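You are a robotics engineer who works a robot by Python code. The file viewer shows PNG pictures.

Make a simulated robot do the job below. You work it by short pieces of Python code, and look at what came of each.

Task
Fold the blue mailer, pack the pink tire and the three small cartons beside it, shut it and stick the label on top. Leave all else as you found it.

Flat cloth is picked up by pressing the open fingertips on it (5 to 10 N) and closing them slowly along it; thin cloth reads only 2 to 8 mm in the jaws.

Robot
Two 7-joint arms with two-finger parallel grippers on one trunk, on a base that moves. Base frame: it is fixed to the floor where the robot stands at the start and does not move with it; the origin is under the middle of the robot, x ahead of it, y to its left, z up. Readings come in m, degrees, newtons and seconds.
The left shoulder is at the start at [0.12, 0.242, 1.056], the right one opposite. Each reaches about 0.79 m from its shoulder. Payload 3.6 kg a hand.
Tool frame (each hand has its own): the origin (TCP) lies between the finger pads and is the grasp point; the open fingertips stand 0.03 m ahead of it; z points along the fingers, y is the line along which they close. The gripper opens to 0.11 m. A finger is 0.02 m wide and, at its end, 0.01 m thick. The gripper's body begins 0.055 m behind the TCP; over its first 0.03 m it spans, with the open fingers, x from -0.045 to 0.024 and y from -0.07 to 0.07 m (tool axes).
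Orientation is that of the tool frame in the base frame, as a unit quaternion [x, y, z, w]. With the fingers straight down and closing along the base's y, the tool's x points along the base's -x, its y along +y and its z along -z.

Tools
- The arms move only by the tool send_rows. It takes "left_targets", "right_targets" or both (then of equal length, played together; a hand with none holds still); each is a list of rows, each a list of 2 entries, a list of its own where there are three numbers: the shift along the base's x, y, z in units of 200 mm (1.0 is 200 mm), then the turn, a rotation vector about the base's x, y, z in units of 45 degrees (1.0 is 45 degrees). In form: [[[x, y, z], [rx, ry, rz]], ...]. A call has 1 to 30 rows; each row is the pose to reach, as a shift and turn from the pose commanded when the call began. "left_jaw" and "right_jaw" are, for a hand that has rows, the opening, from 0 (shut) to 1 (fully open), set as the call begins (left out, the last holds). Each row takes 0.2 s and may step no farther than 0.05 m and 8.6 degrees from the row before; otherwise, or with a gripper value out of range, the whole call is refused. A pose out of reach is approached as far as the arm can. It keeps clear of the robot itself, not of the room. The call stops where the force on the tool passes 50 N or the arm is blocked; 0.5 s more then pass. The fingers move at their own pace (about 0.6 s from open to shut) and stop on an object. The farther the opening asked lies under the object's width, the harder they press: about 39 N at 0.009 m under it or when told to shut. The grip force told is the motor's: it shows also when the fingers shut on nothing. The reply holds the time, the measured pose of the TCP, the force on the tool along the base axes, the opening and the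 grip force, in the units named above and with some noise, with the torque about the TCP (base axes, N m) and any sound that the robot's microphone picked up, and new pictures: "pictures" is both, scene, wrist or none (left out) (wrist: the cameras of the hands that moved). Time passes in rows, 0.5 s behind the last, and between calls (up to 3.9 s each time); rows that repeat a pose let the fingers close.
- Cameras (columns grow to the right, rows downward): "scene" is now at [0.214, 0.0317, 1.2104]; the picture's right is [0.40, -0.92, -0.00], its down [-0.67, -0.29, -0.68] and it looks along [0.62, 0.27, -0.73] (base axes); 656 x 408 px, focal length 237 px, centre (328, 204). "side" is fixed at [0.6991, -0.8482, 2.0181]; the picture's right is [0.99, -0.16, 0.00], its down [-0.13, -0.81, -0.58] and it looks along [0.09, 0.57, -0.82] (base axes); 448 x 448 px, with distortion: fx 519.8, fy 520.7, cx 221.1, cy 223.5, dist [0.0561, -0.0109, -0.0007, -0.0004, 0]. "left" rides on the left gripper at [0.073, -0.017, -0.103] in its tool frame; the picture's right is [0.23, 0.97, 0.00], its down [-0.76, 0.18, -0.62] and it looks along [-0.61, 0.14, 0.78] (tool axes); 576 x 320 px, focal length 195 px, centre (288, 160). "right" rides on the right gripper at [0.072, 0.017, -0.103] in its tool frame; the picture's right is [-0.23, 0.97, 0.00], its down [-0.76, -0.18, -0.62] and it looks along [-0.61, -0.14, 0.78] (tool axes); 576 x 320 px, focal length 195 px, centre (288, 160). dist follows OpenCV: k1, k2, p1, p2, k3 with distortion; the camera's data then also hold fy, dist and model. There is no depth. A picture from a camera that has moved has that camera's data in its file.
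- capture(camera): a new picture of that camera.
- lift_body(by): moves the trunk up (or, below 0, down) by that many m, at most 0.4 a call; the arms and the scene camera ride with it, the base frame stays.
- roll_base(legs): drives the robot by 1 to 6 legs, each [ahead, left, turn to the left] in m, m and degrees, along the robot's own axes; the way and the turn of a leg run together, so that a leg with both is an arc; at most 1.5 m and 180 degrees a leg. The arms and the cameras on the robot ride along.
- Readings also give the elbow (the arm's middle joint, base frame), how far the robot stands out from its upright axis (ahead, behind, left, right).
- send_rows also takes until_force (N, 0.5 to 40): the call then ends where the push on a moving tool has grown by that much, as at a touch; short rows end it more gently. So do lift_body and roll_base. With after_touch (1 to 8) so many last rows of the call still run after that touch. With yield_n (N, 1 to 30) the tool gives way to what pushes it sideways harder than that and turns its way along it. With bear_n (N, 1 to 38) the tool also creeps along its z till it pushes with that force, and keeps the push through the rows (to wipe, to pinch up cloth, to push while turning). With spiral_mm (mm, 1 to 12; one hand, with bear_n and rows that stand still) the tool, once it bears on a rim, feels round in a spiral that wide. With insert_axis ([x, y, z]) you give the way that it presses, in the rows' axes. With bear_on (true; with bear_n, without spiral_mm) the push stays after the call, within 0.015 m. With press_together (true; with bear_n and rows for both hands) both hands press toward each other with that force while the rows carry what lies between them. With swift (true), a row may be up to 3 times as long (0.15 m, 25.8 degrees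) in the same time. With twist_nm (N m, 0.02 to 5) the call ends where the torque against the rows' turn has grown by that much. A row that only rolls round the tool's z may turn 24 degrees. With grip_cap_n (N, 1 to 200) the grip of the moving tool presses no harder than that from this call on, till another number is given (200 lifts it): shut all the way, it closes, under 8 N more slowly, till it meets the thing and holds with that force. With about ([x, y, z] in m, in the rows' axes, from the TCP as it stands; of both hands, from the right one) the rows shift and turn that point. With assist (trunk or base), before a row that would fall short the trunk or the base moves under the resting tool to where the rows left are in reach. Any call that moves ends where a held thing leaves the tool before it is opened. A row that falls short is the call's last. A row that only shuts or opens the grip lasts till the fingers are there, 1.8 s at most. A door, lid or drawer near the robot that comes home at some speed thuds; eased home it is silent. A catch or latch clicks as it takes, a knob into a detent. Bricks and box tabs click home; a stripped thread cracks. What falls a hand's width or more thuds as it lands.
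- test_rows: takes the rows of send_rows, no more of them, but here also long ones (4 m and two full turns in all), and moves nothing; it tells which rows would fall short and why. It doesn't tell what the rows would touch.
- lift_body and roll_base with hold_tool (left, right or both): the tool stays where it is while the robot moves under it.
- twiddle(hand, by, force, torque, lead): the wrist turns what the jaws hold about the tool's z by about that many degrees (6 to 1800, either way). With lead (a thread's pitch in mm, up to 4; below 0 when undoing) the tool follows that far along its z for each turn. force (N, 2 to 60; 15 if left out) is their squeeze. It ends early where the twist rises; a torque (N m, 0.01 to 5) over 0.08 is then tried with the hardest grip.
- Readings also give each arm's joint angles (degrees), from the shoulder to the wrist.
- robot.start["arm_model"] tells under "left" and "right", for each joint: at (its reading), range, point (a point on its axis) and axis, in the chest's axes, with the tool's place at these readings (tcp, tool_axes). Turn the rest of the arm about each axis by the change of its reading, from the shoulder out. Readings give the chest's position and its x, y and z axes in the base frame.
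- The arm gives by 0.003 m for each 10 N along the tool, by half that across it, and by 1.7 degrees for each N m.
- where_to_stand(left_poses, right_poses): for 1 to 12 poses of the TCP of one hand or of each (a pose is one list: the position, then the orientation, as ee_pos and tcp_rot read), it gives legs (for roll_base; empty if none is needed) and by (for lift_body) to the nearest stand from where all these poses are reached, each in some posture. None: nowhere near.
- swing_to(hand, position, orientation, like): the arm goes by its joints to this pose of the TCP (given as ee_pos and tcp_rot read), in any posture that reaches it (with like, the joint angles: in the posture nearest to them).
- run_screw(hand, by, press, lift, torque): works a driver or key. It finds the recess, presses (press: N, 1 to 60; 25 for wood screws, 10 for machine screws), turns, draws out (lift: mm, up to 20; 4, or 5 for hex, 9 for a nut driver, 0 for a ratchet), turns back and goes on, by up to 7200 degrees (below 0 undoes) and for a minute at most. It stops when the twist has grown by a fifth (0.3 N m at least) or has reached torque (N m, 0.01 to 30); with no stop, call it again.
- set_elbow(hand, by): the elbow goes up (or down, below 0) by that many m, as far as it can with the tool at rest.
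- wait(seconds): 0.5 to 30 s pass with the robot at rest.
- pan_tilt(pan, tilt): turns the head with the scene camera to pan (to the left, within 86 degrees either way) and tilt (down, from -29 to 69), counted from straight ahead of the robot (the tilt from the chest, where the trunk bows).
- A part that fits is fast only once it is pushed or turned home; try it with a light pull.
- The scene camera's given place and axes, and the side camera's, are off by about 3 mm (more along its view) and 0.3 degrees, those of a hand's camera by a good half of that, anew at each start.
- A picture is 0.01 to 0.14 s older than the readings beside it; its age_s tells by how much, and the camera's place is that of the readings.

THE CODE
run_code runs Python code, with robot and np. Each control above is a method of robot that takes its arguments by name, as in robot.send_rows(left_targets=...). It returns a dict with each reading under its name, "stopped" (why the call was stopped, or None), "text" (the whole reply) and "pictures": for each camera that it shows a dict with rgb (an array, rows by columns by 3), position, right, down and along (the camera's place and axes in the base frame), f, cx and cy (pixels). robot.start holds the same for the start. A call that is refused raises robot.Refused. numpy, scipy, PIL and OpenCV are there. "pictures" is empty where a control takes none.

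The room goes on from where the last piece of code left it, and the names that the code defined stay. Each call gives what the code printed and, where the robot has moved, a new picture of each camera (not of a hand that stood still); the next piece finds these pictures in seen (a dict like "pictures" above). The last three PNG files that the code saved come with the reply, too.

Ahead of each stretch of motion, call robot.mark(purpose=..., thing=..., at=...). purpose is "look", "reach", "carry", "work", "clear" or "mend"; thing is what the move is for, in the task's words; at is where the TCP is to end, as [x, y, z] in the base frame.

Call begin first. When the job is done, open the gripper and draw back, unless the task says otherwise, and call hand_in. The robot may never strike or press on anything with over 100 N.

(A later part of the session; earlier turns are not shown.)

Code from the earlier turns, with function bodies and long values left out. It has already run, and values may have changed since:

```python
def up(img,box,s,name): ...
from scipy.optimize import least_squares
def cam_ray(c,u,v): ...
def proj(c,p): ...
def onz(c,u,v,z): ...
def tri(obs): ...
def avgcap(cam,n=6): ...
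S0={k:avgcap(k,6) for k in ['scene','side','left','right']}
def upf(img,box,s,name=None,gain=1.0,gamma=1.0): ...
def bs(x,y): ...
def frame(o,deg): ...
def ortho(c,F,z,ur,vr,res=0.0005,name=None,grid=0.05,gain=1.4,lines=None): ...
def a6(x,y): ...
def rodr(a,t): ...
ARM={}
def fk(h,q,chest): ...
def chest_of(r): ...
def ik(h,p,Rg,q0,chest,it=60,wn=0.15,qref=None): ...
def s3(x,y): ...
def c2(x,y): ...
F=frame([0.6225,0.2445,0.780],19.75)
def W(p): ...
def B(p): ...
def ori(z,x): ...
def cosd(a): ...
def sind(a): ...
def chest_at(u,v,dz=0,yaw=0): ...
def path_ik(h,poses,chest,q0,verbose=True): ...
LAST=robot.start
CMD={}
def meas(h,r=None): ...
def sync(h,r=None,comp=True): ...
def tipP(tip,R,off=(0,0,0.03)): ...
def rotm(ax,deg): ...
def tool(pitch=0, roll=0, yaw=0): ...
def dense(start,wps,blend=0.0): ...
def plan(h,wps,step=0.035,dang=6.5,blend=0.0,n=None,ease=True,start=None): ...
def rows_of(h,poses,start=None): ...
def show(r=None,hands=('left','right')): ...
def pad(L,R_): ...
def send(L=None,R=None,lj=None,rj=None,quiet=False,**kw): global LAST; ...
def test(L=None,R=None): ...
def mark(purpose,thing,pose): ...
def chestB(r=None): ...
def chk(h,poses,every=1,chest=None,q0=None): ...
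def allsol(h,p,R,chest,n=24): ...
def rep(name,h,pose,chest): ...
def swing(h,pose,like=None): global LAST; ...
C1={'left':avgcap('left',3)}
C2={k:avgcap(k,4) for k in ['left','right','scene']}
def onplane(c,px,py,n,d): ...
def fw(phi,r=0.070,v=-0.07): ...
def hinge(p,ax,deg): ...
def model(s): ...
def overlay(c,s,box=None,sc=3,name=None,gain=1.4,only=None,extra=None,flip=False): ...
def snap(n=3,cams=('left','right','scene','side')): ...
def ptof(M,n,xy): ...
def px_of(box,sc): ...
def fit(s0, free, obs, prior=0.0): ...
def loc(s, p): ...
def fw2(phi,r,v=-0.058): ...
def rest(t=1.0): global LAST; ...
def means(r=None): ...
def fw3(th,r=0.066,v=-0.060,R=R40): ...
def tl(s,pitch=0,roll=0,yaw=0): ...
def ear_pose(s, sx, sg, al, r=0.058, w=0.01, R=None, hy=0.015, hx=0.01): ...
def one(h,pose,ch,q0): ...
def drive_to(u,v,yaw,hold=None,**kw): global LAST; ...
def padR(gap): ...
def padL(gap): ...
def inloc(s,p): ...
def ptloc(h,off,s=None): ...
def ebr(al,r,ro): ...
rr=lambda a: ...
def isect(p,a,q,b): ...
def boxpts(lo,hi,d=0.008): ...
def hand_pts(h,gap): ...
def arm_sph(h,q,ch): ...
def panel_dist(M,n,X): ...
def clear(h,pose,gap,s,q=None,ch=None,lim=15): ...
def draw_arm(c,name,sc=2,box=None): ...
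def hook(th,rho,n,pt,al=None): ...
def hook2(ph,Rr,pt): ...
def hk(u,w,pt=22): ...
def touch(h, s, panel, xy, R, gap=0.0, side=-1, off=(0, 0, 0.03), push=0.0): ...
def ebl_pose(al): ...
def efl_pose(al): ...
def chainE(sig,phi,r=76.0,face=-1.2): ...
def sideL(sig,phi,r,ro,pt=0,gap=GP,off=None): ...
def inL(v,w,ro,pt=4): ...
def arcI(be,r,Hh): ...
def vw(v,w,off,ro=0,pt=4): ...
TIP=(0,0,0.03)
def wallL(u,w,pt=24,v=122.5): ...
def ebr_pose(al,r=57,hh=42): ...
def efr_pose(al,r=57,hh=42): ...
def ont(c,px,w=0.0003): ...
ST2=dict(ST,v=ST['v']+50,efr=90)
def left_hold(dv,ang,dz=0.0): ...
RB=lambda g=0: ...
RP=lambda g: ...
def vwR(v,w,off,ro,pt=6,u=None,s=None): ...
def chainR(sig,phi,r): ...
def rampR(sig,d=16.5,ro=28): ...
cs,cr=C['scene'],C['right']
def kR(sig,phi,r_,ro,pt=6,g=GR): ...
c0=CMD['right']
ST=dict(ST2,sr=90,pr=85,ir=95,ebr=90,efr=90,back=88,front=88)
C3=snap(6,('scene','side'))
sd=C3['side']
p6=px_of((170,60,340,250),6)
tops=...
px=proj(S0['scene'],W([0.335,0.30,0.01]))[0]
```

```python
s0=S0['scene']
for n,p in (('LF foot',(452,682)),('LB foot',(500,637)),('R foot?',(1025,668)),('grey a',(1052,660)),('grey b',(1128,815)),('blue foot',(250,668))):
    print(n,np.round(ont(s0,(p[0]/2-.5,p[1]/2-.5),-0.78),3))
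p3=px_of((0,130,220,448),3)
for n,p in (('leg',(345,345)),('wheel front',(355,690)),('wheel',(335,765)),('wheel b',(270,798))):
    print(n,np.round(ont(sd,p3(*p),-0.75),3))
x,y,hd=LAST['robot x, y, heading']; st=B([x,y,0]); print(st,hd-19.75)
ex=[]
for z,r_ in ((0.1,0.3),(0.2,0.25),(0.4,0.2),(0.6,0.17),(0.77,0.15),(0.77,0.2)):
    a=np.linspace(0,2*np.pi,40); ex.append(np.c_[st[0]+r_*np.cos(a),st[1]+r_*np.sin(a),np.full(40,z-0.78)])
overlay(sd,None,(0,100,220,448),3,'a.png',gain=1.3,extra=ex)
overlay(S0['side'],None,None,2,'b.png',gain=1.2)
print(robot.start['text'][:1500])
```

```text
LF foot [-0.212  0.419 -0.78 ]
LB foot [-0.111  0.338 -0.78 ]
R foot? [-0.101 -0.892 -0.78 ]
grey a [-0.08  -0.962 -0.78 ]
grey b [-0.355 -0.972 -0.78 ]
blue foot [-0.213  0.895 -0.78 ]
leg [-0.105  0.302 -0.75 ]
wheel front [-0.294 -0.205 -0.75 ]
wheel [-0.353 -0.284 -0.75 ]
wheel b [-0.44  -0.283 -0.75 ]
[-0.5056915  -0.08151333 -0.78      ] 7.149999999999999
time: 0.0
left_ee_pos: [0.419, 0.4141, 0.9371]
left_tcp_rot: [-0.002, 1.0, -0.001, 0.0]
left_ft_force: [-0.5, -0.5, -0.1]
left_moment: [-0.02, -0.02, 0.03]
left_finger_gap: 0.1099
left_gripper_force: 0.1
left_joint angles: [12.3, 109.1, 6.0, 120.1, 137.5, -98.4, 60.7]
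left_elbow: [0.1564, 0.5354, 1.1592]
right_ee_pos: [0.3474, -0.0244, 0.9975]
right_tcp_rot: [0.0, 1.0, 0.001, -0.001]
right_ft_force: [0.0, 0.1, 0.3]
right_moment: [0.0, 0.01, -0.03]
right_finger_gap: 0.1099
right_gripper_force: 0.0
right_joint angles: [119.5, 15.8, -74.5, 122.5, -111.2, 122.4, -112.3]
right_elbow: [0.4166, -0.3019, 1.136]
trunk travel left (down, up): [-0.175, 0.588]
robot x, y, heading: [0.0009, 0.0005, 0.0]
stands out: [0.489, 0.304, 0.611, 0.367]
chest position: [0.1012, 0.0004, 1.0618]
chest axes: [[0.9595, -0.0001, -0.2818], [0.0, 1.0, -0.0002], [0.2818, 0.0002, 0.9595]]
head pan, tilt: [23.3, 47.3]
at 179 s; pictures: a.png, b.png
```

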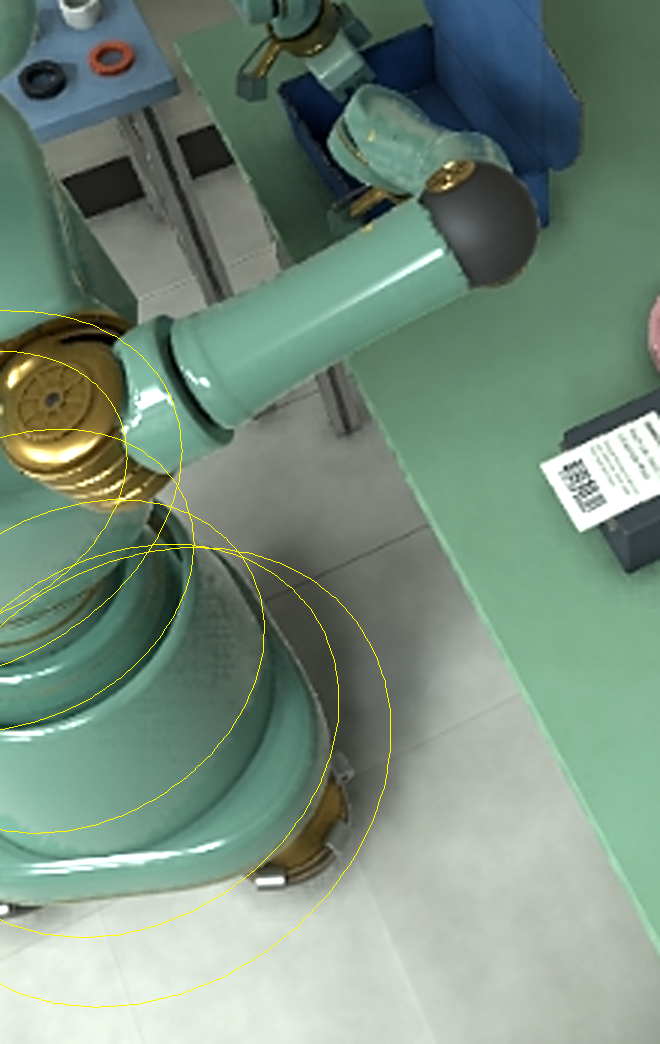

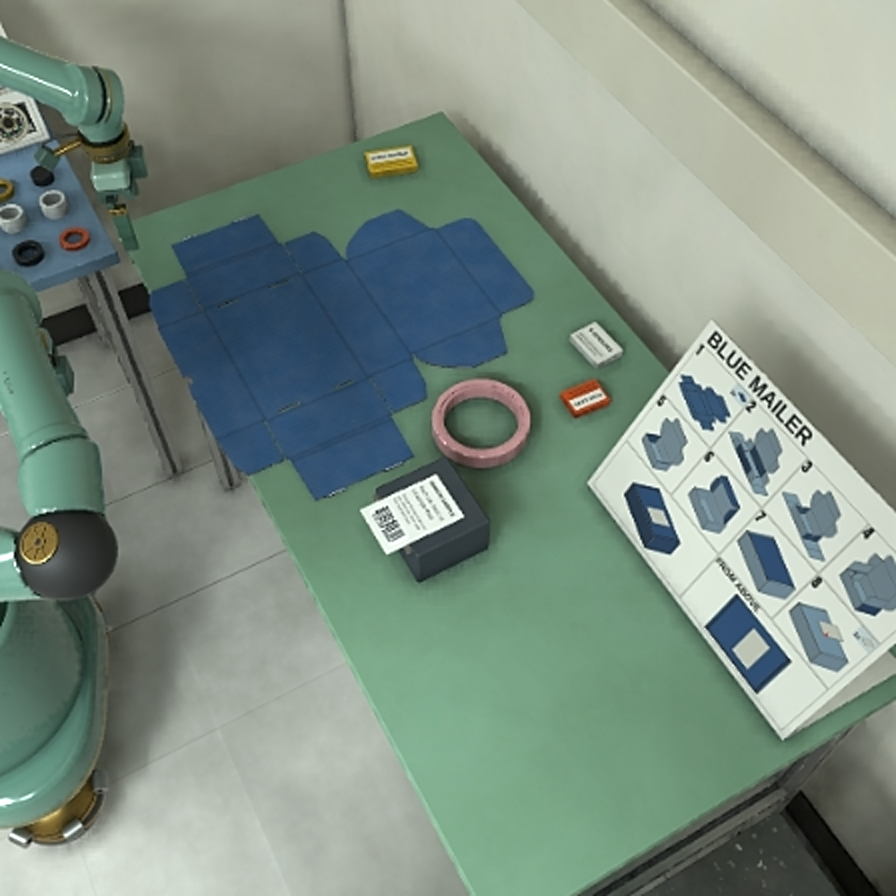

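```python
def gp(u,v,w,pt,yaw=0,ro=0):
    # lean in the plane of the jaws' axis: yaw first, then pitch about the closing axis
    R=rotm([0,0,1],yaw)@tool(pt,ro,0); return tipP([u,v,w],R,TIP)
qR=LAST['right_joint angles']; qL=LAST['left_joint angles']
for su,sv,yw in ((-0.385,-0.06,0),(-0.385,-0.03,0),(-0.385,-0.06,5),(-0.385,-0.06,-4),(-0.37,-0.04,0),(-0.40,-0.04,0)):
    ch=chest_at(su,sv,0,yw)
    s='%.3f %.3f %d | wht '%(su,sv,yw)
    for pt in (15,22,30,38): s+='%d:%s '%(pt,one('right',gp(0.417,-0.242,0.009,pt,5),ch,[100,20,-100,50,-110,70,-150]))
    s+='| red '
    for pt in (0,10,20): s+='%d:%s '%(pt,one('right',gp(0.346,-0.321,0.006,pt,-1),ch,[100,20,-100,50,-110,70,-150]))
    s+='| yel '
    for pt in (0,10,20,30): s+='%d:%s '%(pt,one('left',gp(0.335,0.291,0.006,pt,-16.5),ch,[90,30,-90,50,100,-90,150]))
    print(s)
```

```text
-0.385 -0.060 0 | wht 15:j7:2!(20,29) 22:j7:2!(2,19) 30:j7:5 38:j7:24 | red 0:j7:2!(6,33) 10:j7:2!(0,9) 20:j7:10 | yel 0:j4:5!(6,1) 10:j4:41 20:j4:58 30:j2:69 
-0.385 -0.030 0 | wht 15:j7:2!(19,29) 22:j7:2!(1,20) 30:j7:2 38:j7:21 | red 0:j7:2!(8,36) 10:j7:2!(0,12) 20:j7:6 | yel 0:j4:9!(2,0) 10:j4:45 20:j2:60 30:j2:67 
-0.385 -0.060 5 | wht 15:j7:2!(4,24) 22:j7:2!(0,5) 30:j7:13 38:j7:30 | red 0:j7:2!(0,24) 10:j7:2!(0,4) 20:j7:13 | yel 0:j4:17!(22,3) 10:j4:23 20:j4:49 30:j2:58 
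-0.385 -0.060 -4 | wht 15:j7:2!(37,18) 22:j7:2!(18,15) 30:j7:2!(0,6) 38:j7:17 | red 0:j7:2!(21,27) 10:j7:2!(0,16) 20:j7:6 | yel 0:j4:24 10:j4:50 20:j4:64 30:j4:67 
-0.370 -0.040 0 | wht 15:j7:2!(7,26) 22:j7:2!(0,9) 30:j7:10 38:j7:28 | red 0:j7:2!(1,28) 10:j7:2!(0,6) 20:j7:11 | yel 0:j4:28 10:j4:52 20:j2:64 30:j4:65 
-0.400 -0.040 0 | wht 15:j7:2!(35,21) 22:j7:2!(13,23) 30:j7:2!(0,6) 38:j7:15 | red 0:j7:2!(21,29) 10:j7:2!(0,18) 20:j7:3 | yel 0:j4:20!(15,2) 10:j4:33 20:j4:53 30:j2:64
at 179 s; pictures: none, as the robot has not moved
```

```python
print(ARM['right']['rng'].tolist(), ARM['left']['rng'].tolist())
def both(h,pose,ch):
    if h=='right': a=one(h,pose,ch,[110,20,-105,80,-115,75,-130]); b=one(h,pose,ch,[110,20,-105,80,65,-75,50])
    else: a=one(h,pose,ch,[95,35,-90,90,100,-95,110]); b=one(h,pose,ch,[95,35,-90,90,-80,95,-70])
    return a+'/'+b
for su,sv,yw in ((-0.385,-0.06,0),(-0.385,-0.06,7),(-0.385,-0.06,12),(-0.385,-0.10,7),(-0.385,-0.02,7)):
    ch=chest_at(su,sv,0,yw); print(su,sv,yw)
    print('  wht',[(pt,both('right',gp(0.417,-0.242,0.009,pt,5),ch)) for pt in (15,22,30)])
    print('  red',[(pt,both('right',gp(0.346,-0.321,0.006,pt,-1),ch)) for pt in (0,10,20)])
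    print('  tire',[(pt,both('right',gp(0.188,-0.355,0.006,pt,0),ch)) for pt in (0,10,20)])
    print('  yel',[(pt,both('left',gp(0.335,0.291,0.006,pt,-16.5),ch)) for pt in (10,20,30)])
    for bu in (0.06,0.11):
        print('  box',bu,[(pt,both('right',gp(bu+0.01,0.0,0.01,pt,4),ch)) for pt in (10,20,30)],[(pt,both('left',gp(bu+0.01,0.11,0.01,pt,4),ch)) for pt in (10,20)])
```

```text
[[-66.0, 170.0], [-23.0, 147.0], [-147.0, 147.0], [2.0, 144.0], [-164.0, 164.0], [-164.0, 164.0], [-172.0, 172.0]] [[-66.0, 170.0], [-23.0, 147.0], [-147.0, 147.0], [2.0, 144.0], [-164.0, 164.0], [-164.0, 164.0], [-172.0, 172.0]]
-0.385 -0.06 0
  wht [(15, 'j7:2!(20,29)/j4:16!(21,2)'), (22, 'j7:2!(2,19)/j4:9!(1,0)'), (30, 'j7:5/j2:36')]
  red [(0, 'j7:2!(6,33)/j4:14!(7,1)'), (10, 'j7:2!(0,9)/j4:43'), (20, 'j7:10/j2:53')]
  tire [(0, 'j7:7/j5:46'), (10, 'j7:18/j4:41'), (20, 'j7:29/j4:32')]
  yel [(10, 'j4:41/j7:2!(1,39)'), (20, 'j4:58/j7:2!(0,26)'), (30, 'j2:68/j7:2!(0,15)')]
  box 0.06 [(10, 'j2:22/j2:25'), (20, 'j2:20/j2:25'), (30, 'j2:16/j2:24')] [(10, 'j4:14/j4:14'), (20, 'j4:7/j4:7')]
  box 0.11 [(10, 'j2:23/j2:26'), (20, 'j2:22/j2:26'), (30, 'j2:19/j2:26')] [(10, 'j4:25/j4:25'), (20, 'j4:18/j4:17')]
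-0.385 -0.06 7
  wht [(15, 'j7:2!(1,20)/j4:19'), (22, 'j7:2!(0,2)/j4:43'), (30, 'j7:15/j2:51')]
  red [(0, 'j7:2!(0,20)/j4:36'), (10, 'j7:2!(0,2)/j4:58'), (20, 'j7:14/j2:67')]
  tire [(0, 'j7:8/j4:44'), (10, 'j7:17/j4:34'), (20, 'j7:26/j4:26')]
  yel [(10, 'j4:9!(1,0)/j7:2!(3,51)'), (20, 'j4:44/j7:2!(0,33)'), (30, 'j2:54/j7:2!(0,20)')]
  box 0.06 [(10, 'j2:32/j4:34'), (20, 'j4:28/j4:28'), (30, 'j2:22/j7:16')] [(10, 'j4:22/j4:21'), (20, 'j4:14/j4:14')]
  box 0.11 [(10, 'j2:33/j2:36'), (20, 'j2:31/j2:36'), (30, 'j5:25/j7:29')] [(10, 'j4:33/j4:33'), (20, 'j4:25/j4:25')]
-0.385 -0.06 12
  wht [(15, 'j7:2!(0,10)/j4:40'), (22, 'j7:4/j4:54'), (30, 'j7:19/j2:62')]
  red [(0, 'j7:2!(0,15)/j4:48'), (10, 'j7:2/j5:62'), (20, 'j7:16/j4:63')]
  tire [(0, 'j7:6/j4:40'), (10, 'j7:15/j4:31'), (20, 'j4:22/j4:22')]
  yel [(10, 'j4:2!(18,2)/j7:2!(16,54)'), (20, 'j4:27/j7:2!(1,41)'), (30, 'j2:43/j7:2!(0,26)')]
  box 0.06 [(10, 'j4:28/j4:28'), (20, 'j4:22/j4:22'), (30, 'j4:18/j7:11')] [(10, 'j4:27/j4:27'), (20, 'j4:19/j4:19')]
  box 0.11 [(10, 'j3:35/j4:37'), (20, 'j3:30/j4:30'), (30, 'j5:23/j7:24')] [(10, 'j4:39/j3:34'), (20, 'j4:31/j4:31')]
-0.385 -0.1 7
  wht [(15, 'j7:2!(1,19)/j4:9'), (22, 'j7:2/j2:40'), (30, 'j7:19/j2:47')]
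  red [(0, 'j7:2!(0,16)/j4:37'), (10, 'j7:3/j2:56'), (20, 'j7:19/j2:63')]
  tire [(0, 'j7:14/j4:43'), (10, 'j7:24/j4:33'), (20, 'j4:25/j4:25')]
  yel [(10, 'j4:2!(9,1)/j7:2!(8,58)'), (20, 'j4:38/j7:2!(1,41)'), (30, 'j4:54/j7:2!(0,30)')]
  box 0.06 [(10, 'j2:25/j2:27'), (20, 'j2:22/j2:26'), (30, 'j2:17/j7:18')] [(10, 'j4:20/j4:20'), (20, 'j4:12/j4:12')]
  box 0.11 [(10, 'j2:26/j2:28'), (20, 'j2:24/j2:28'), (30, 'j2:20/j2:28')] [(10, 'j4:31/j4:31'), (20, 'j4:23/j4:23')]
-0.385 -0.02 7
  wht [(15, 'j7:2!(1,22)/j4:21'), (22, 'j7:2!(0,6)/j4:44'), (30, 'j7:10/j2:56')]
  red [(0, 'j7:2!(0,26)/j4:33'), (10, 'j7:2!(0,7)/j4:56'), (20, 'j7:9/j4:70')]
  tire [(0, 'j7:2!(0,0)/j5:46'), (10, 'j7:10/j4:37'), (20, 'j7:18/j4:28')]
  yel [(10, 'j4:19/j7:2!(2,43)'), (20, 'j2:44/j7:2!(0,25)'), (30, 'j2:52/j7:2!(0,12)')]
  box 0.06 [(10, 'j4:27/j4:27'), (20, 'j4:21/j4:21'), (30, 'j4:16/j4:16')] [(10, 'j4:24/j4:24'), (20, 'j4:17/j4:17')]
  box 0.11 [(10, 'j3:35/j4:36'), (20, 'j4:29/j4:29'), (30, 'j5:21/j4:23')] [(10, 'j4:36/j3:34'), (20, 'j4:28/j4:28')]
at 179 s; pictures: none, as the robot has not moved
```

```python
def circ(c,r,w,n=72):
    a=np.linspace(0,2*np.pi,n); return np.c_[c[0]+r*np.cos(a),c[1]+r*np.sin(a),np.full(n,w)]
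def dist_curve(cam,P,px):
    q=proj(cam,P@F[1].T+F[0]); d=q[1:]-q[:-1]; t=np.clip(((px-q[:-1])*d).sum(1)/(d*d).sum(1),0,1); return np.linalg.norm(q[:-1]+t[:,None]*d-px,axis=1).min()
p8=px_of((495,150,605,280),8)
O=[(sd,p6(277,905),'ot'),(sd,p6(574,895),'ot'),(sd,p6(425,775),'ot'),(sd,p6(330,803),'ot'),(sd,p6(525,805),'ot'),(sd,p6(425,1043),'ob'),(sd,p6(340,1018),'ob'),(sd,p6(520,1012),'ob'),
   (sd,p6(425,985),'it'),(sd,p6(425,830),'ib'),(sd,p6(350,852),'ib'),(sd,p6(505,855),'ib'),(sd,p6(335,952),'it'),(sd,p6(520,948),'it')]
def res(x):
    c=x[:2];Cv={'ot':circ(c,x[2],x[4]),'ob':circ(c,x[2],0.001),'it':circ(c,x[3],x[4]),'ib':circ(c,x[3],0.001)}
    return [dist_curve(cam,Cv[k],np.array(px)) for cam,px,k in O]
o=least_squares(res,[0.188,-0.29,0.072,0.055,0.033],x_scale=0.001,diff_step=1e-3); print(np.round(o.x*1000,1),np.round(o.fun,1)); TI=o.x
ex=[circ(TI[:2],TI[2],TI[4]),circ(TI[:2],TI[2],0.001),circ(TI[:2],TI[3],TI[4]),circ(TI[:2],TI[3],0.001)]
def cub(u,v,a,b,h,yaw,w0=0.0003):
    Rz=rotm([0,0,1],yaw); P=[np.array([u,v,w0])+Rz@np.array([x*a/2,y*b/2,z]) for z in (0,h) for x,y in ((-1,-1),(-1,1),(1,1),(1,-1))]
    return [np.array([P[i] for i in (0,1,2,3,0,4,5,6,7,4)]),np.array([P[1],P[5]]),np.array([P[2],P[6]]),np.array([P[3],P[7]])]
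OB={'yel':[0.335,0.291,0.088,0.055,0.019,-16.5],'wht':[0.417,-0.242,0.050,0.070,0.019,5],'red':[0.346,-0.3215,0.061,0.043,0.019,-1.5]}
for k in OB: ex+=cub(*OB[k])
overlay(sd,None,(170,60,340,250),6,'a.png',gain=1.1,extra=ex)
overlay(cs,None,(495,150,605,280),8,'b.png',gain=1.1,extra=ex)
overlay(S0['scene'],None,(220,95,450,175),5,'c.png',gain=1.1,extra=ex)
```

```text
[ 189.3 -284.5   72.1   56.4   24.8] [0.2 0.  0.  0.2 0.3 0.3 0.1 0.3 0.2 0.1 0.3 0.3 0.3 0.1]
at 179 s; pictures: a.png, b.png, c.png
```

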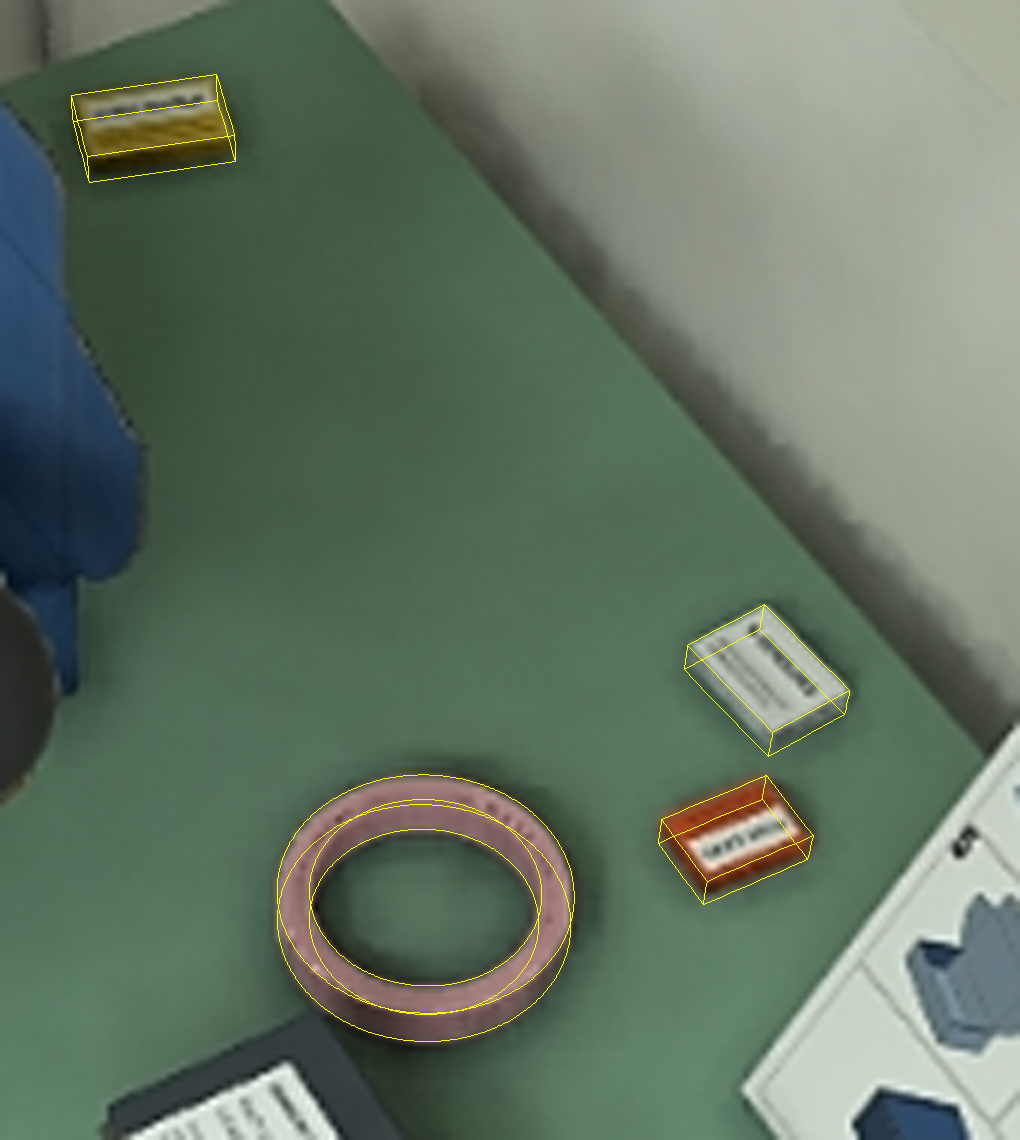

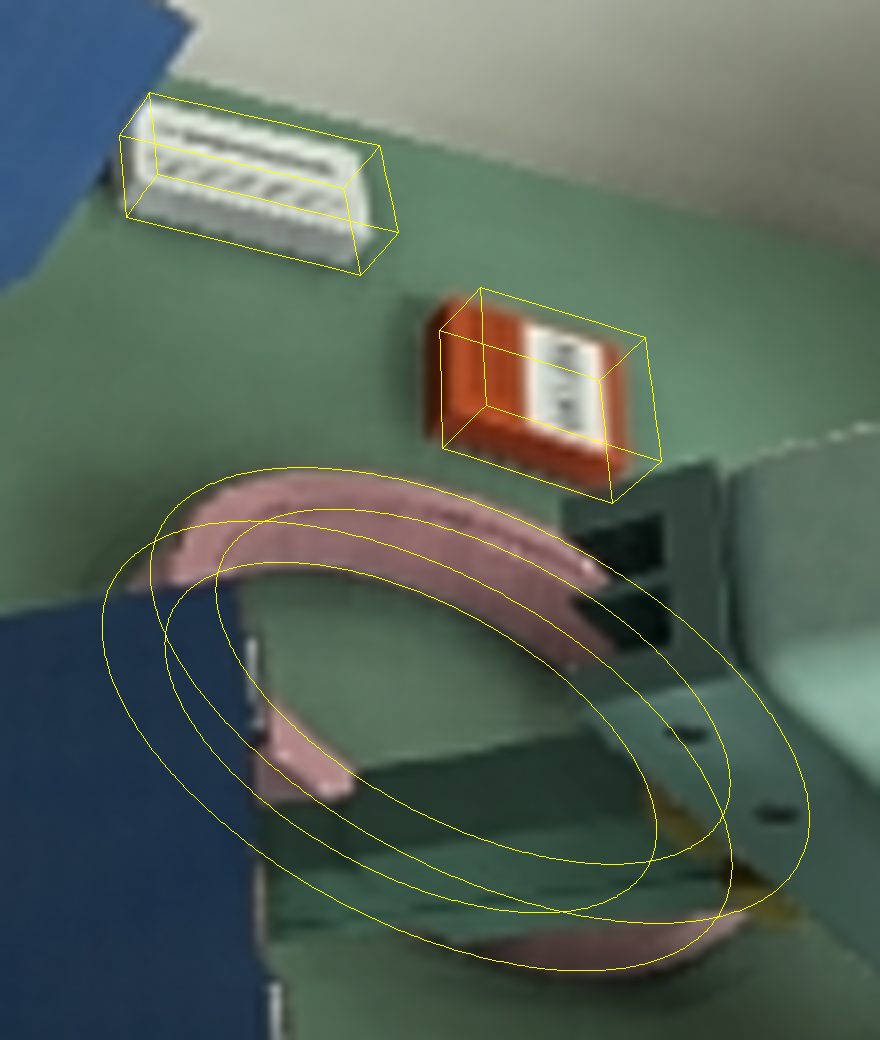

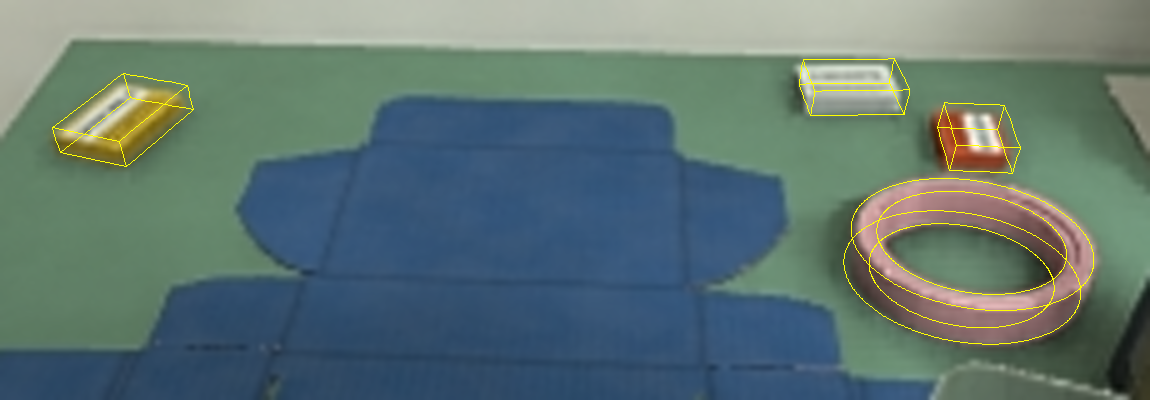

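```python
OB={'yel':[0.337,0.295,0.088,0.055,0.013,-16.5],'wht':[0.419,-0.2385,0.050,0.070,0.013,5],'red':[0.348,-0.318,0.061,0.043,0.013,-1.5]}
sync('left'); sync('right')
pl,Rl=meas('left'); pr_,Rr_=meas('right')
d=np.array([0,-0.037,0.0015])
L=plan('left',[(pl+[0,0,0.001],Rl)],n=2,ease=False); R1=plan('right',[(pr_+[0,0,0.0015],Rr_)],n=2,ease=False)
L+=plan('left',[(pl+d,Rl)],n=4,start=L[-1]); R1+=plan('right',[(pr_+d+[0,0,0.0005],Rr_)],n=4,start=R1[-1])
mark('carry','the folded mailer, nearer the goods',(pr_+d+[0.121,0.012,0],Rr_))
r=send(L,R1)
f=max(np.linalg.norm(r['left_ft_force']),np.linalg.norm(r['right_ft_force']))
if f<12: drive_to(-0.385,-0.07,7.15)
```

```text
left tip [ 12.6 137.2  10.2] z [ 0.38  0.03 -0.92] x [-0.92 -0.05 -0.38] F [-0.02  4.68  4.7 ] M [-0.072  0.717  0.05 ] gap 8.8 grip 39.4 q [  94   42  -88  119   88 -100  105] dcmd [-2.6  3.5 -0.5]
right tip [  31.1 -108.9   10.7] z [ 0.39  0.02 -0.92] x [-0.92 -0.06 -0.39] F [-0.3  -0.53  7.9 ] M [-0.017  0.484 -0.09 ] gap 9.6 grip 5.8 q [ 126   21 -124  116 -131   73  -96] dcmd [-0.9  1.6  0.5]
t 180.6 stopped None ["left joints allow a turn about the tool's z of: [280.0, -60.0]", "right joints allow a turn about the tool's z of: [300.0, -100.0]", 'stops so far: 1, the hardest at 52 N']
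leg [ 0.121 -0.004  0.   ] stand [-0.385 -0.071] 7.1
left tip [130.9 146.    8.9] z [ 0.37  0.03 -0.93] x [-0.93 -0.05 -0.38] F [-0.96  2.36  3.  ] M [-0.068  0.64   0.12 ] gap 8.8 grip 39.1 q [  94   42  -88  119   88 -100  106] dcmd [-0.3  0.3  0.9]
right tip [150.8 -98.6   9.7] z [ 0.39  0.02 -0.92] x [-0.92 -0.06 -0.39] F [-0.37 -3.69  8.6 ] M [-0.101  0.546 -0.01 ] gap 9.7 grip 6.5 q [ 126   21 -124  117 -131   73  -96] dcmd [-0.5 -0.6  2.4]
t 183.0 stopped None ['stops so far: 1, the hardest at 52 N']
at 183 s; pictures: scene, right, left, side
```

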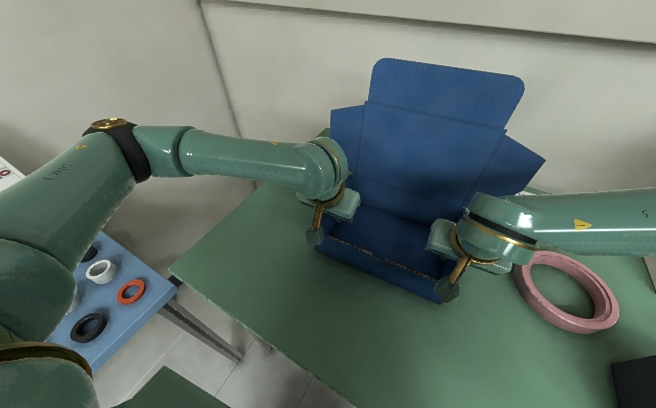

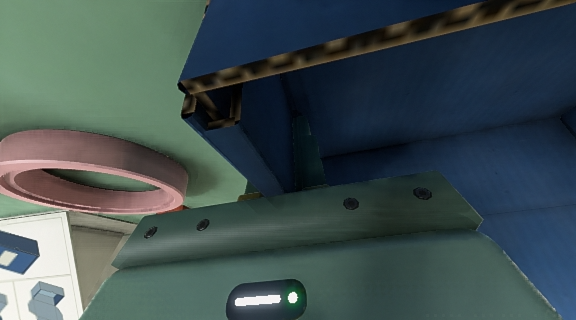

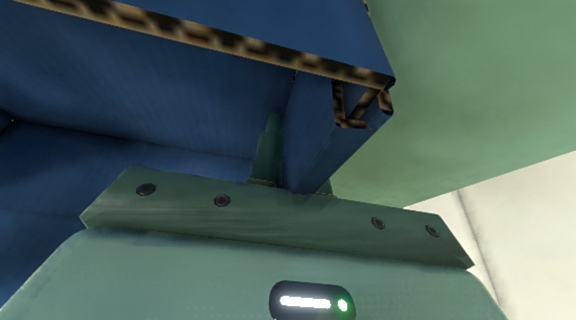

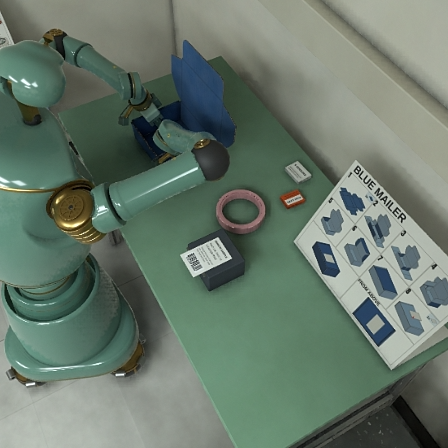

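```python
C=snap(4)
ST.update(u=130,v=24,yaw=4.2)
ex=[circ([0.189,-0.287],0.0715,0.027),circ([0.189,-0.287],0.0715,0.001),circ([0.189,-0.287],0.0555,0.027),circ([0.189,-0.287],0.0555,0.001)]
overlay(C['scene'],ST,(300,50,640,350),3,'a.png',extra=ex)
overlay(C['right'],ST,(0,0,576,260),2,'b.png',extra=ex,gain=1.6)
overlay(C['side'],ST,(110,30,290,250),5,'c.png',extra=ex,gain=1.3)
```

```text
at 183 s; pictures: a.png, b.png, c.png
```

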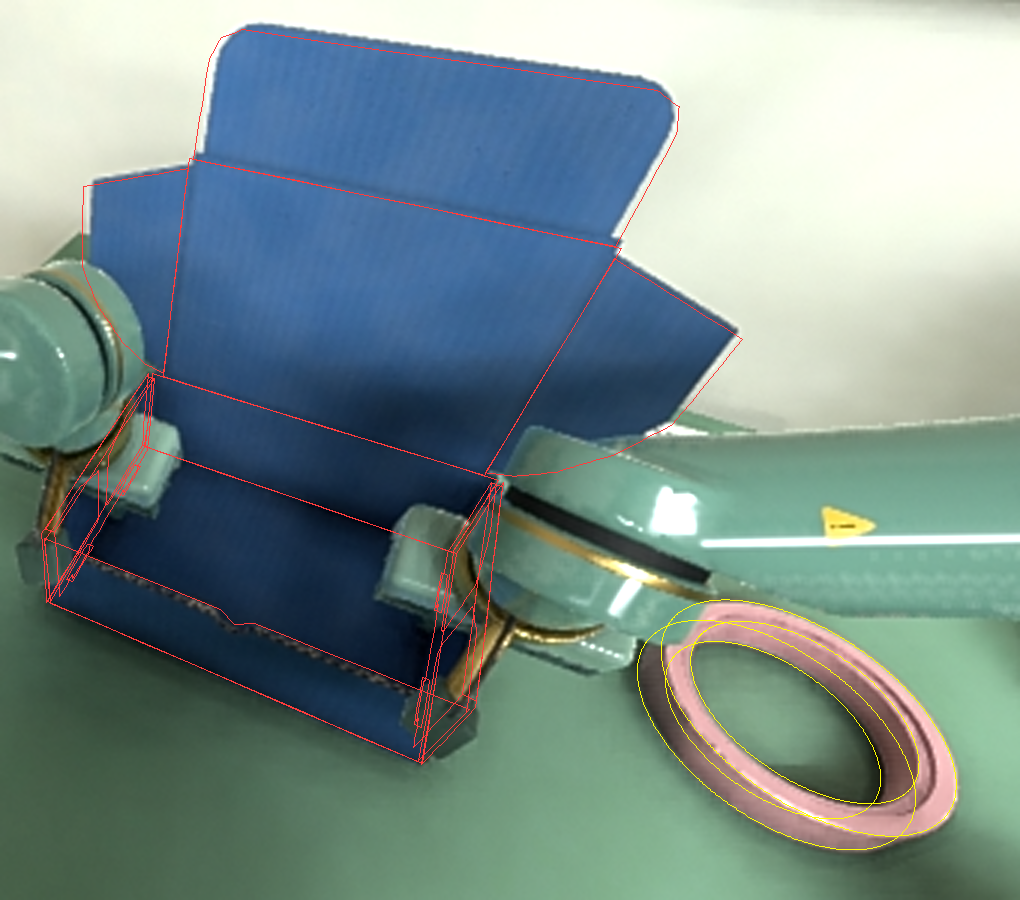

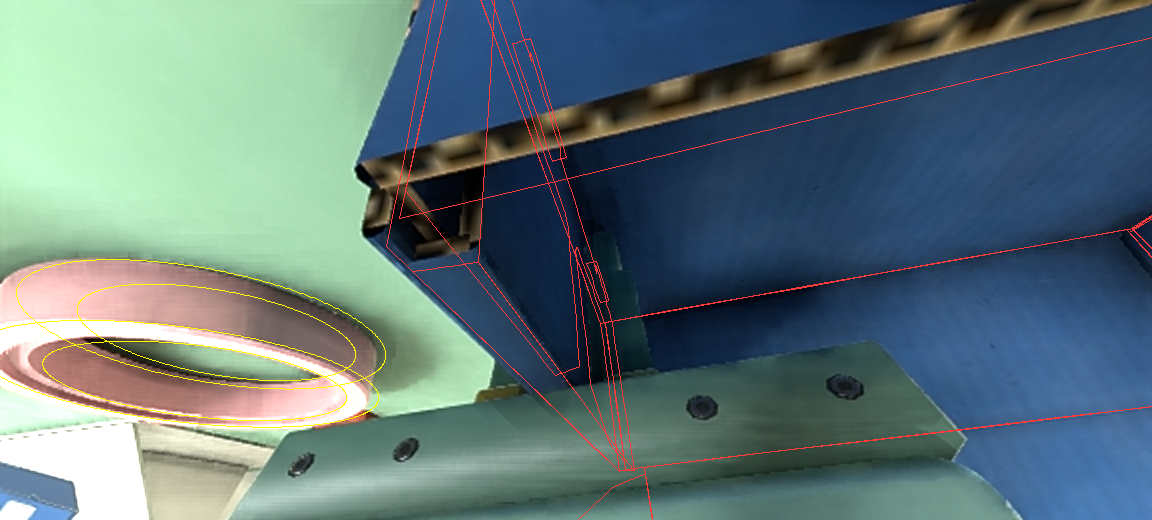

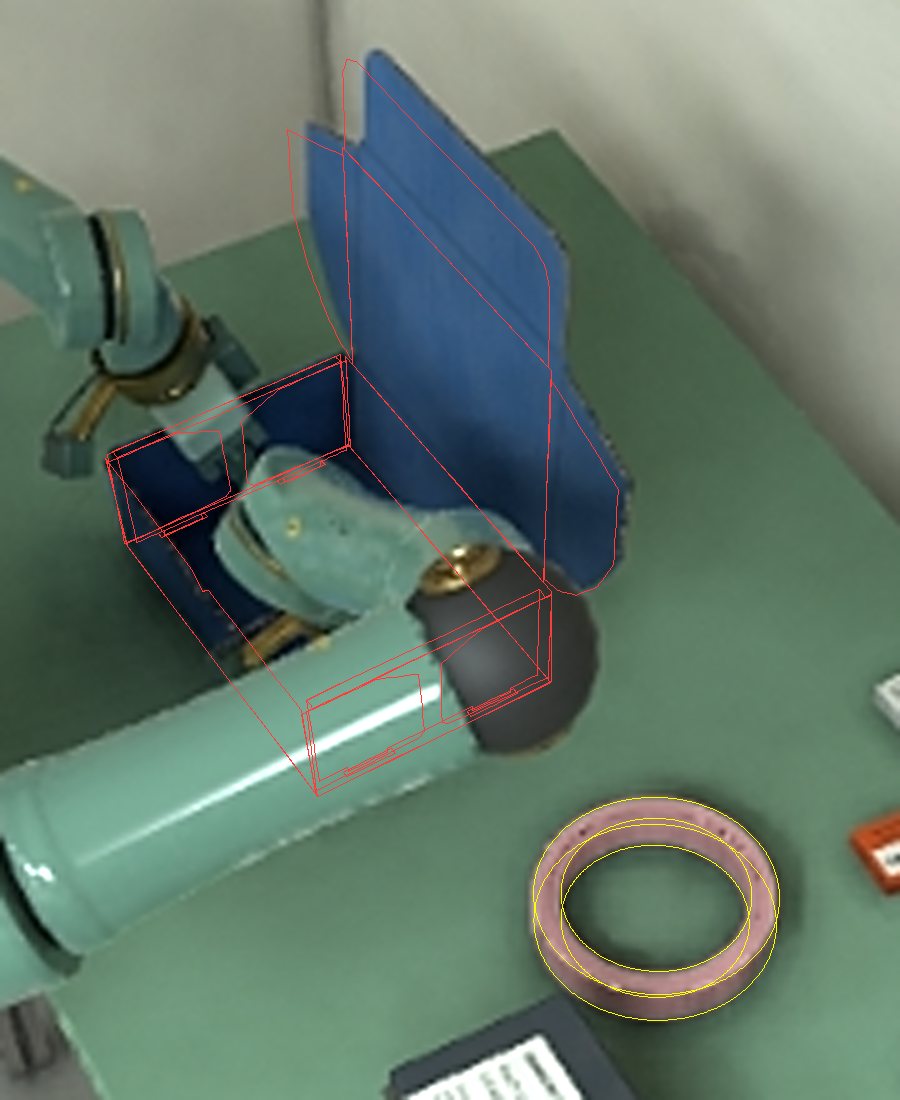

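```python
ST.update(back=86.5,front=86,lid=-2)
sync('left'); sync('right')
TC=np.array([0.189,-0.2895])
def tire_pose(c,w,psi=-45): 
    y=np.array([-sind(psi),cosd(psi)]); g=np.array(c[:2])-0.0635*y; return gp(g[0],g[1],w,0,psi)
def up(P,dz,du=0,dv=0): return (P[0]+np.array([du,dv,dz]),P[1])
PY=16
yel=gp(0.337,0.295,0.0045,PY,-16.5)
cl_,cr_=CMD['left'],CMD['right']
Lw=[up(cl_,0.05,-0.008),up(cl_,0.098,-0.012,0.004),gp(0.135,0.25,0.112,20,-4),gp(0.215,0.325,0.095,17,-13),up(yel,0.05,-0.014,0.005)]
Rw=[up(cr_,0.05,-0.008),up(cr_,0.098,-0.012,-0.004),gp(0.125,-0.20,0.115,14,-14),tire_pose(TC,0.095,-40),tire_pose(TC,0.062)]
L=plan('left',Lw,step=0.036,dang=6.5,blend=0.02); R1=plan('right',Rw,step=0.036,dang=6.5,blend=0.02)
print(len(L),len(R1))
def scan(h,poses,gap,s=None,ch=None):
    ch=ch or chestB(); q=LAST[h+'_joint angles']; rng=ARM[h]['rng']
    for i,P in enumerate(poses):
        q,ep,er,_=ik(h,P[0],P[1],q,ch); mg=np.minimum(q-rng[:,0],rng[:,1]-q)
        c=clear(h,P,gap,s or ST,q,ch)
        if c or ep>0.001 or mg.min()<10 or i==len(poses)-1: print(h,i,np.round((P[0]+0.03*P[1][:,2])*1000).astype(int),'j%d:%d'%(mg.argmin()+1,mg.min()),round(ep,3),c)
scan('left',L+[yel],0.08); scan('right',R1+[tire_pose(TC,0.005)],0.05)
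```

```text
13 13
left 0 [128 146  26] j4:24 0.0 {'body-sl': 13, 'body-pl': 12, 'body-il': 12}
left 13 [337 295   5] j4:27 0.0 {'fing-table': 2}
right 0 [149 -98  24] j4:26 0.0 {'body-efr': 13, 'body-sr': 10, 'body-pr': 9, 'body-ir': 9}
right 13 [ 144 -334    5] j4:33 0.0 {}
at 183 s; pictures: none, as the robot has not moved
```

```python
mark('reach','the pink tire (right hand) and the yellow carton (left hand)',tire_pose(TC,0.005))
r=send([cl_]+L,[cr_]+R1,lj=0.08,rj=0.05)
C=snap(3)
exy=cub(*OB['yel'])
ext=[circ(TC,0.0715,0.027),circ(TC,0.0715,0.001),circ(TC,0.0555,0.027),circ(TC,0.0555,0.001)]
overlay(C['left'],None,(160,20,420,220),4,'a.png',extra=exy,gain=1.1)
overlay(C['right'],None,(140,0,520,260),3,'b.png',extra=ext,gain=1.1)
overlay(C['scene'],ST,(300,150,520,330),5,'c.png',gain=2.0)
```

```text
left tip [321.7 300.1  57.3] z [ 0.26 -0.08 -0.96] x [-0.92  0.27 -0.28] F [-0.21  0.61  0.2 ] M [0.   0.   0.01] gap 80.0 grip 0.1 q [ 99  27 -72  45 106 -95  21] dcmd [-1.3  0.2  2.8]
right tip [ 144.2 -335.5   65.3] z [-0.01  0.   -1.  ] x [-0.71  0.7   0.01] F [ 0.4  -0.36 -0.5 ] M [-0.013 -0.006  0.02 ] gap 49.4 grip 0.1 q [ 134   62 -123  112 -109   93 -111] dcmd [ 0.3 -1.2  3.3]
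t 187.8 stopped None ["left joints allow a turn about the tool's z of: [190.0, -150.0]", "right joints allow a turn about the tool's z of: [290.0, -60.0]", 'stops so far: 1, the hardest at 52 N']
at 188 s; pictures: scene, right, left, side, a.png, b.png, c.png
```

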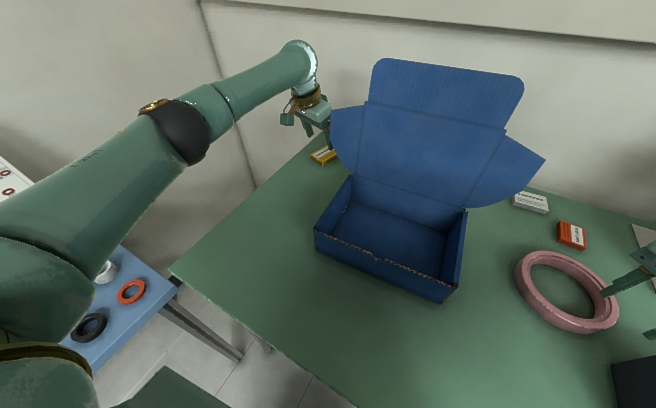

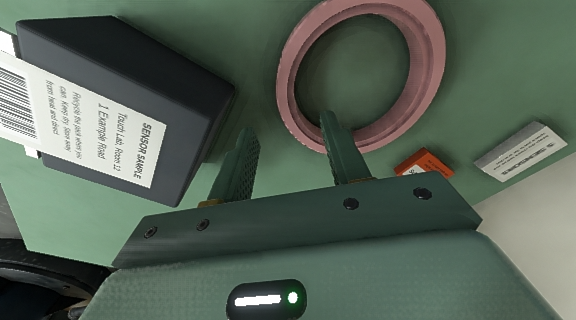

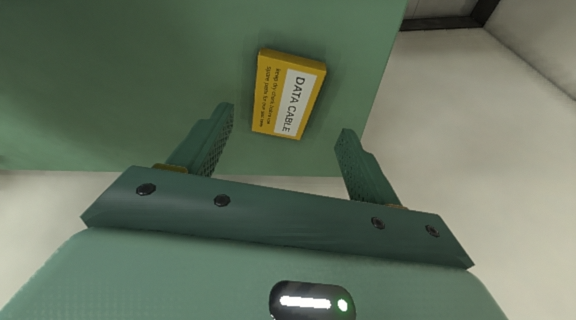

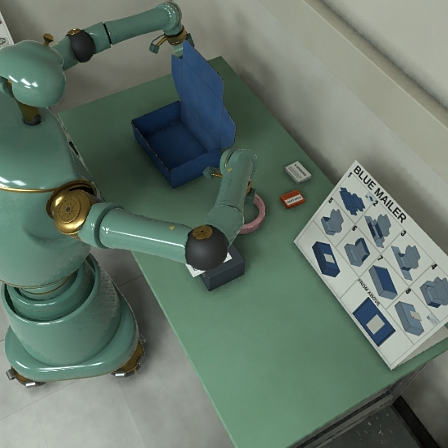

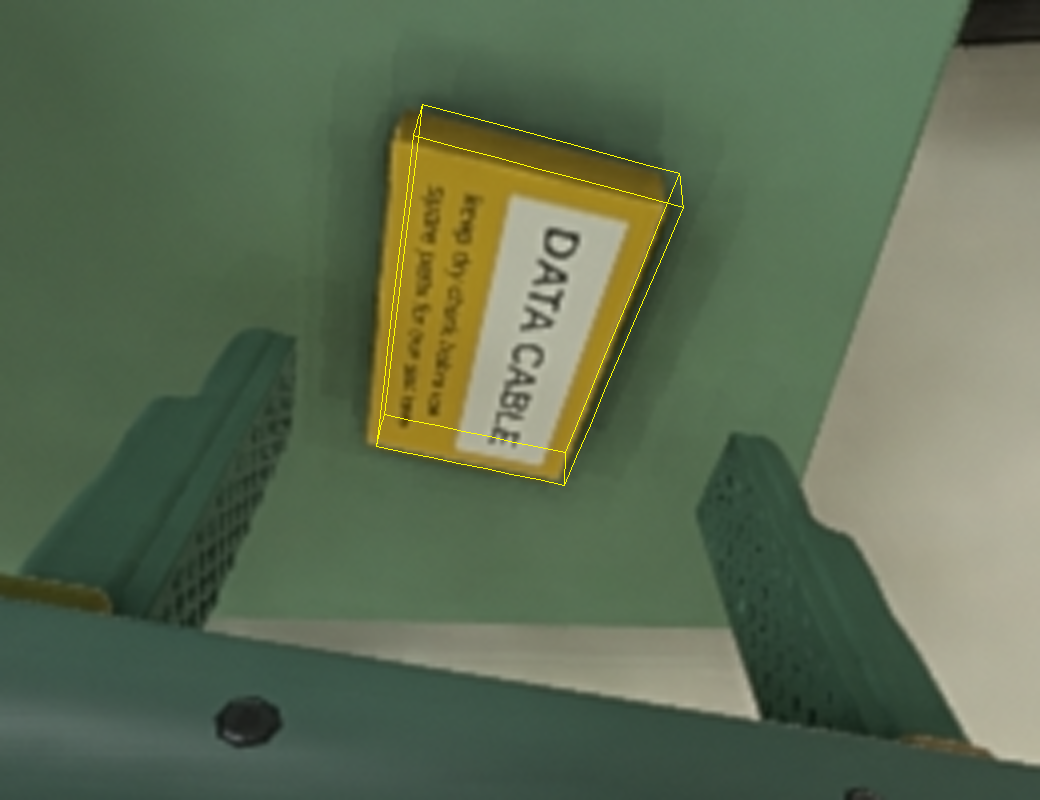

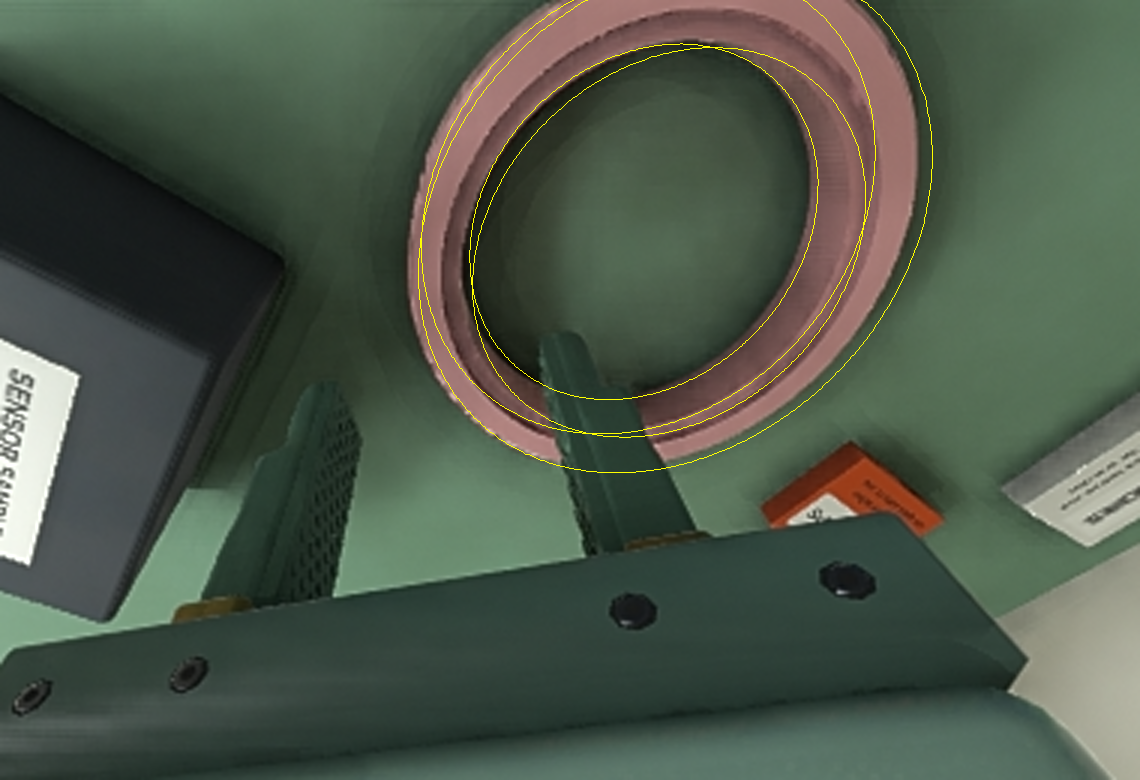

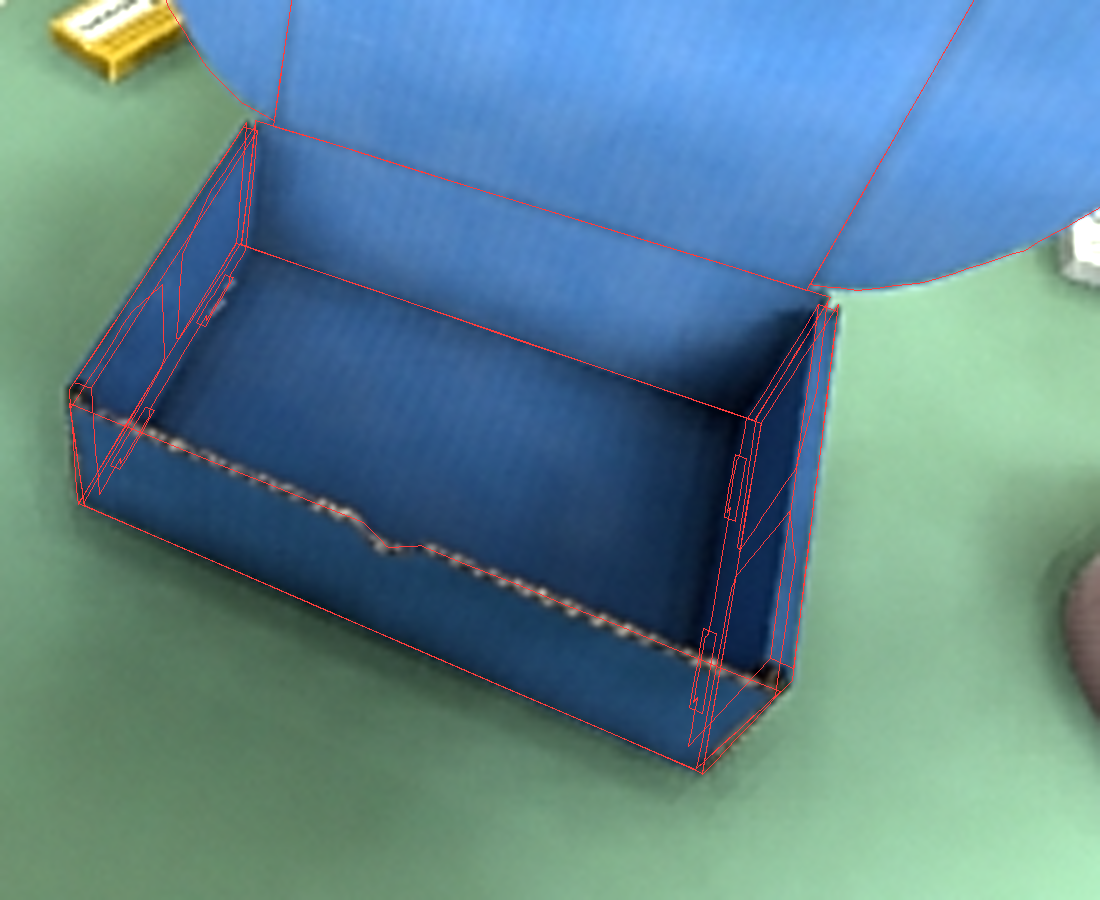

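```python
CP=C
p4=px_of((160,20,420,220),4); cl=C['left']; cr=C['right']
def rect(cam,P,w):
    X=np.array([ont(cam,p,w) for p in P]); c=X.mean(0); e1=(X[1]-X[0]+X[2]-X[3])/2; e2=(X[0]-X[3]+X[1]-X[2])/2
    print(np.round(c*1000,1),np.round(np.linalg.norm(e1)*1000,1),round(np.degrees(np.arctan2(e1[1],e1[0])),1),np.round(np.linalg.norm(e2)*1000,1),round(np.degrees(np.arctan2(e2[1],e2[0])),1)); return c
rect(cl,[p4(*p) for p in ((664,205),(560,482),(368,442),(392,142))],0.0133)
print(np.round(ont(cl,p4(404,113))*1000,1),np.round(ont(cl,p4(392,142),0.0133)*1000,1))
p3=px_of((140,0,520,260),3)
O=[(cr,p3(408,260),'ot'),(cr,p3(918,160),'ot'),(cr,p3(460,405),'ot'),(cr,p3(740,430),'ot'),(cr,p3(865,310),'ot'),(cr,p3(470,75),'ot'),
   (cr,p3(810,180),'ib'),(cr,p3(745,325),'ib'),(cr,p3(660,385),'ib'),(cr,p3(775,85),'ib'),(cr,p3(461,250),'it'),(cr,p3(520,120),'it')]
def res(x):
    c=x[:2];Cv={'ot':circ(c,x[2],0.026),'ib':circ(c,x[3],0.003),'it':circ(c,x[3],0.023)}
    return [dist_curve(cam,Cv[k],np.array(px)) for cam,px,k in O]
o=least_squares(res,[0.187,-0.291,0.072,0.055],x_scale=0.001,diff_step=1e-3); print(np.round(o.x*1000,1),np.round(o.fun,1))
```

```text
[336.3 292.1  13.3] 85.5 -15.2 55.4 74.3
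[288.5 277.    0.3] [288.  276.8  13.3]
[ 183.9 -289.3   71.    54.7] [0.8 0.3 0.1 0.5 0.5 0.3 0.5 0.8 0.5 0.6 0.3 0.2]
at 188 s; pictures: none, as the robot has not moved
```

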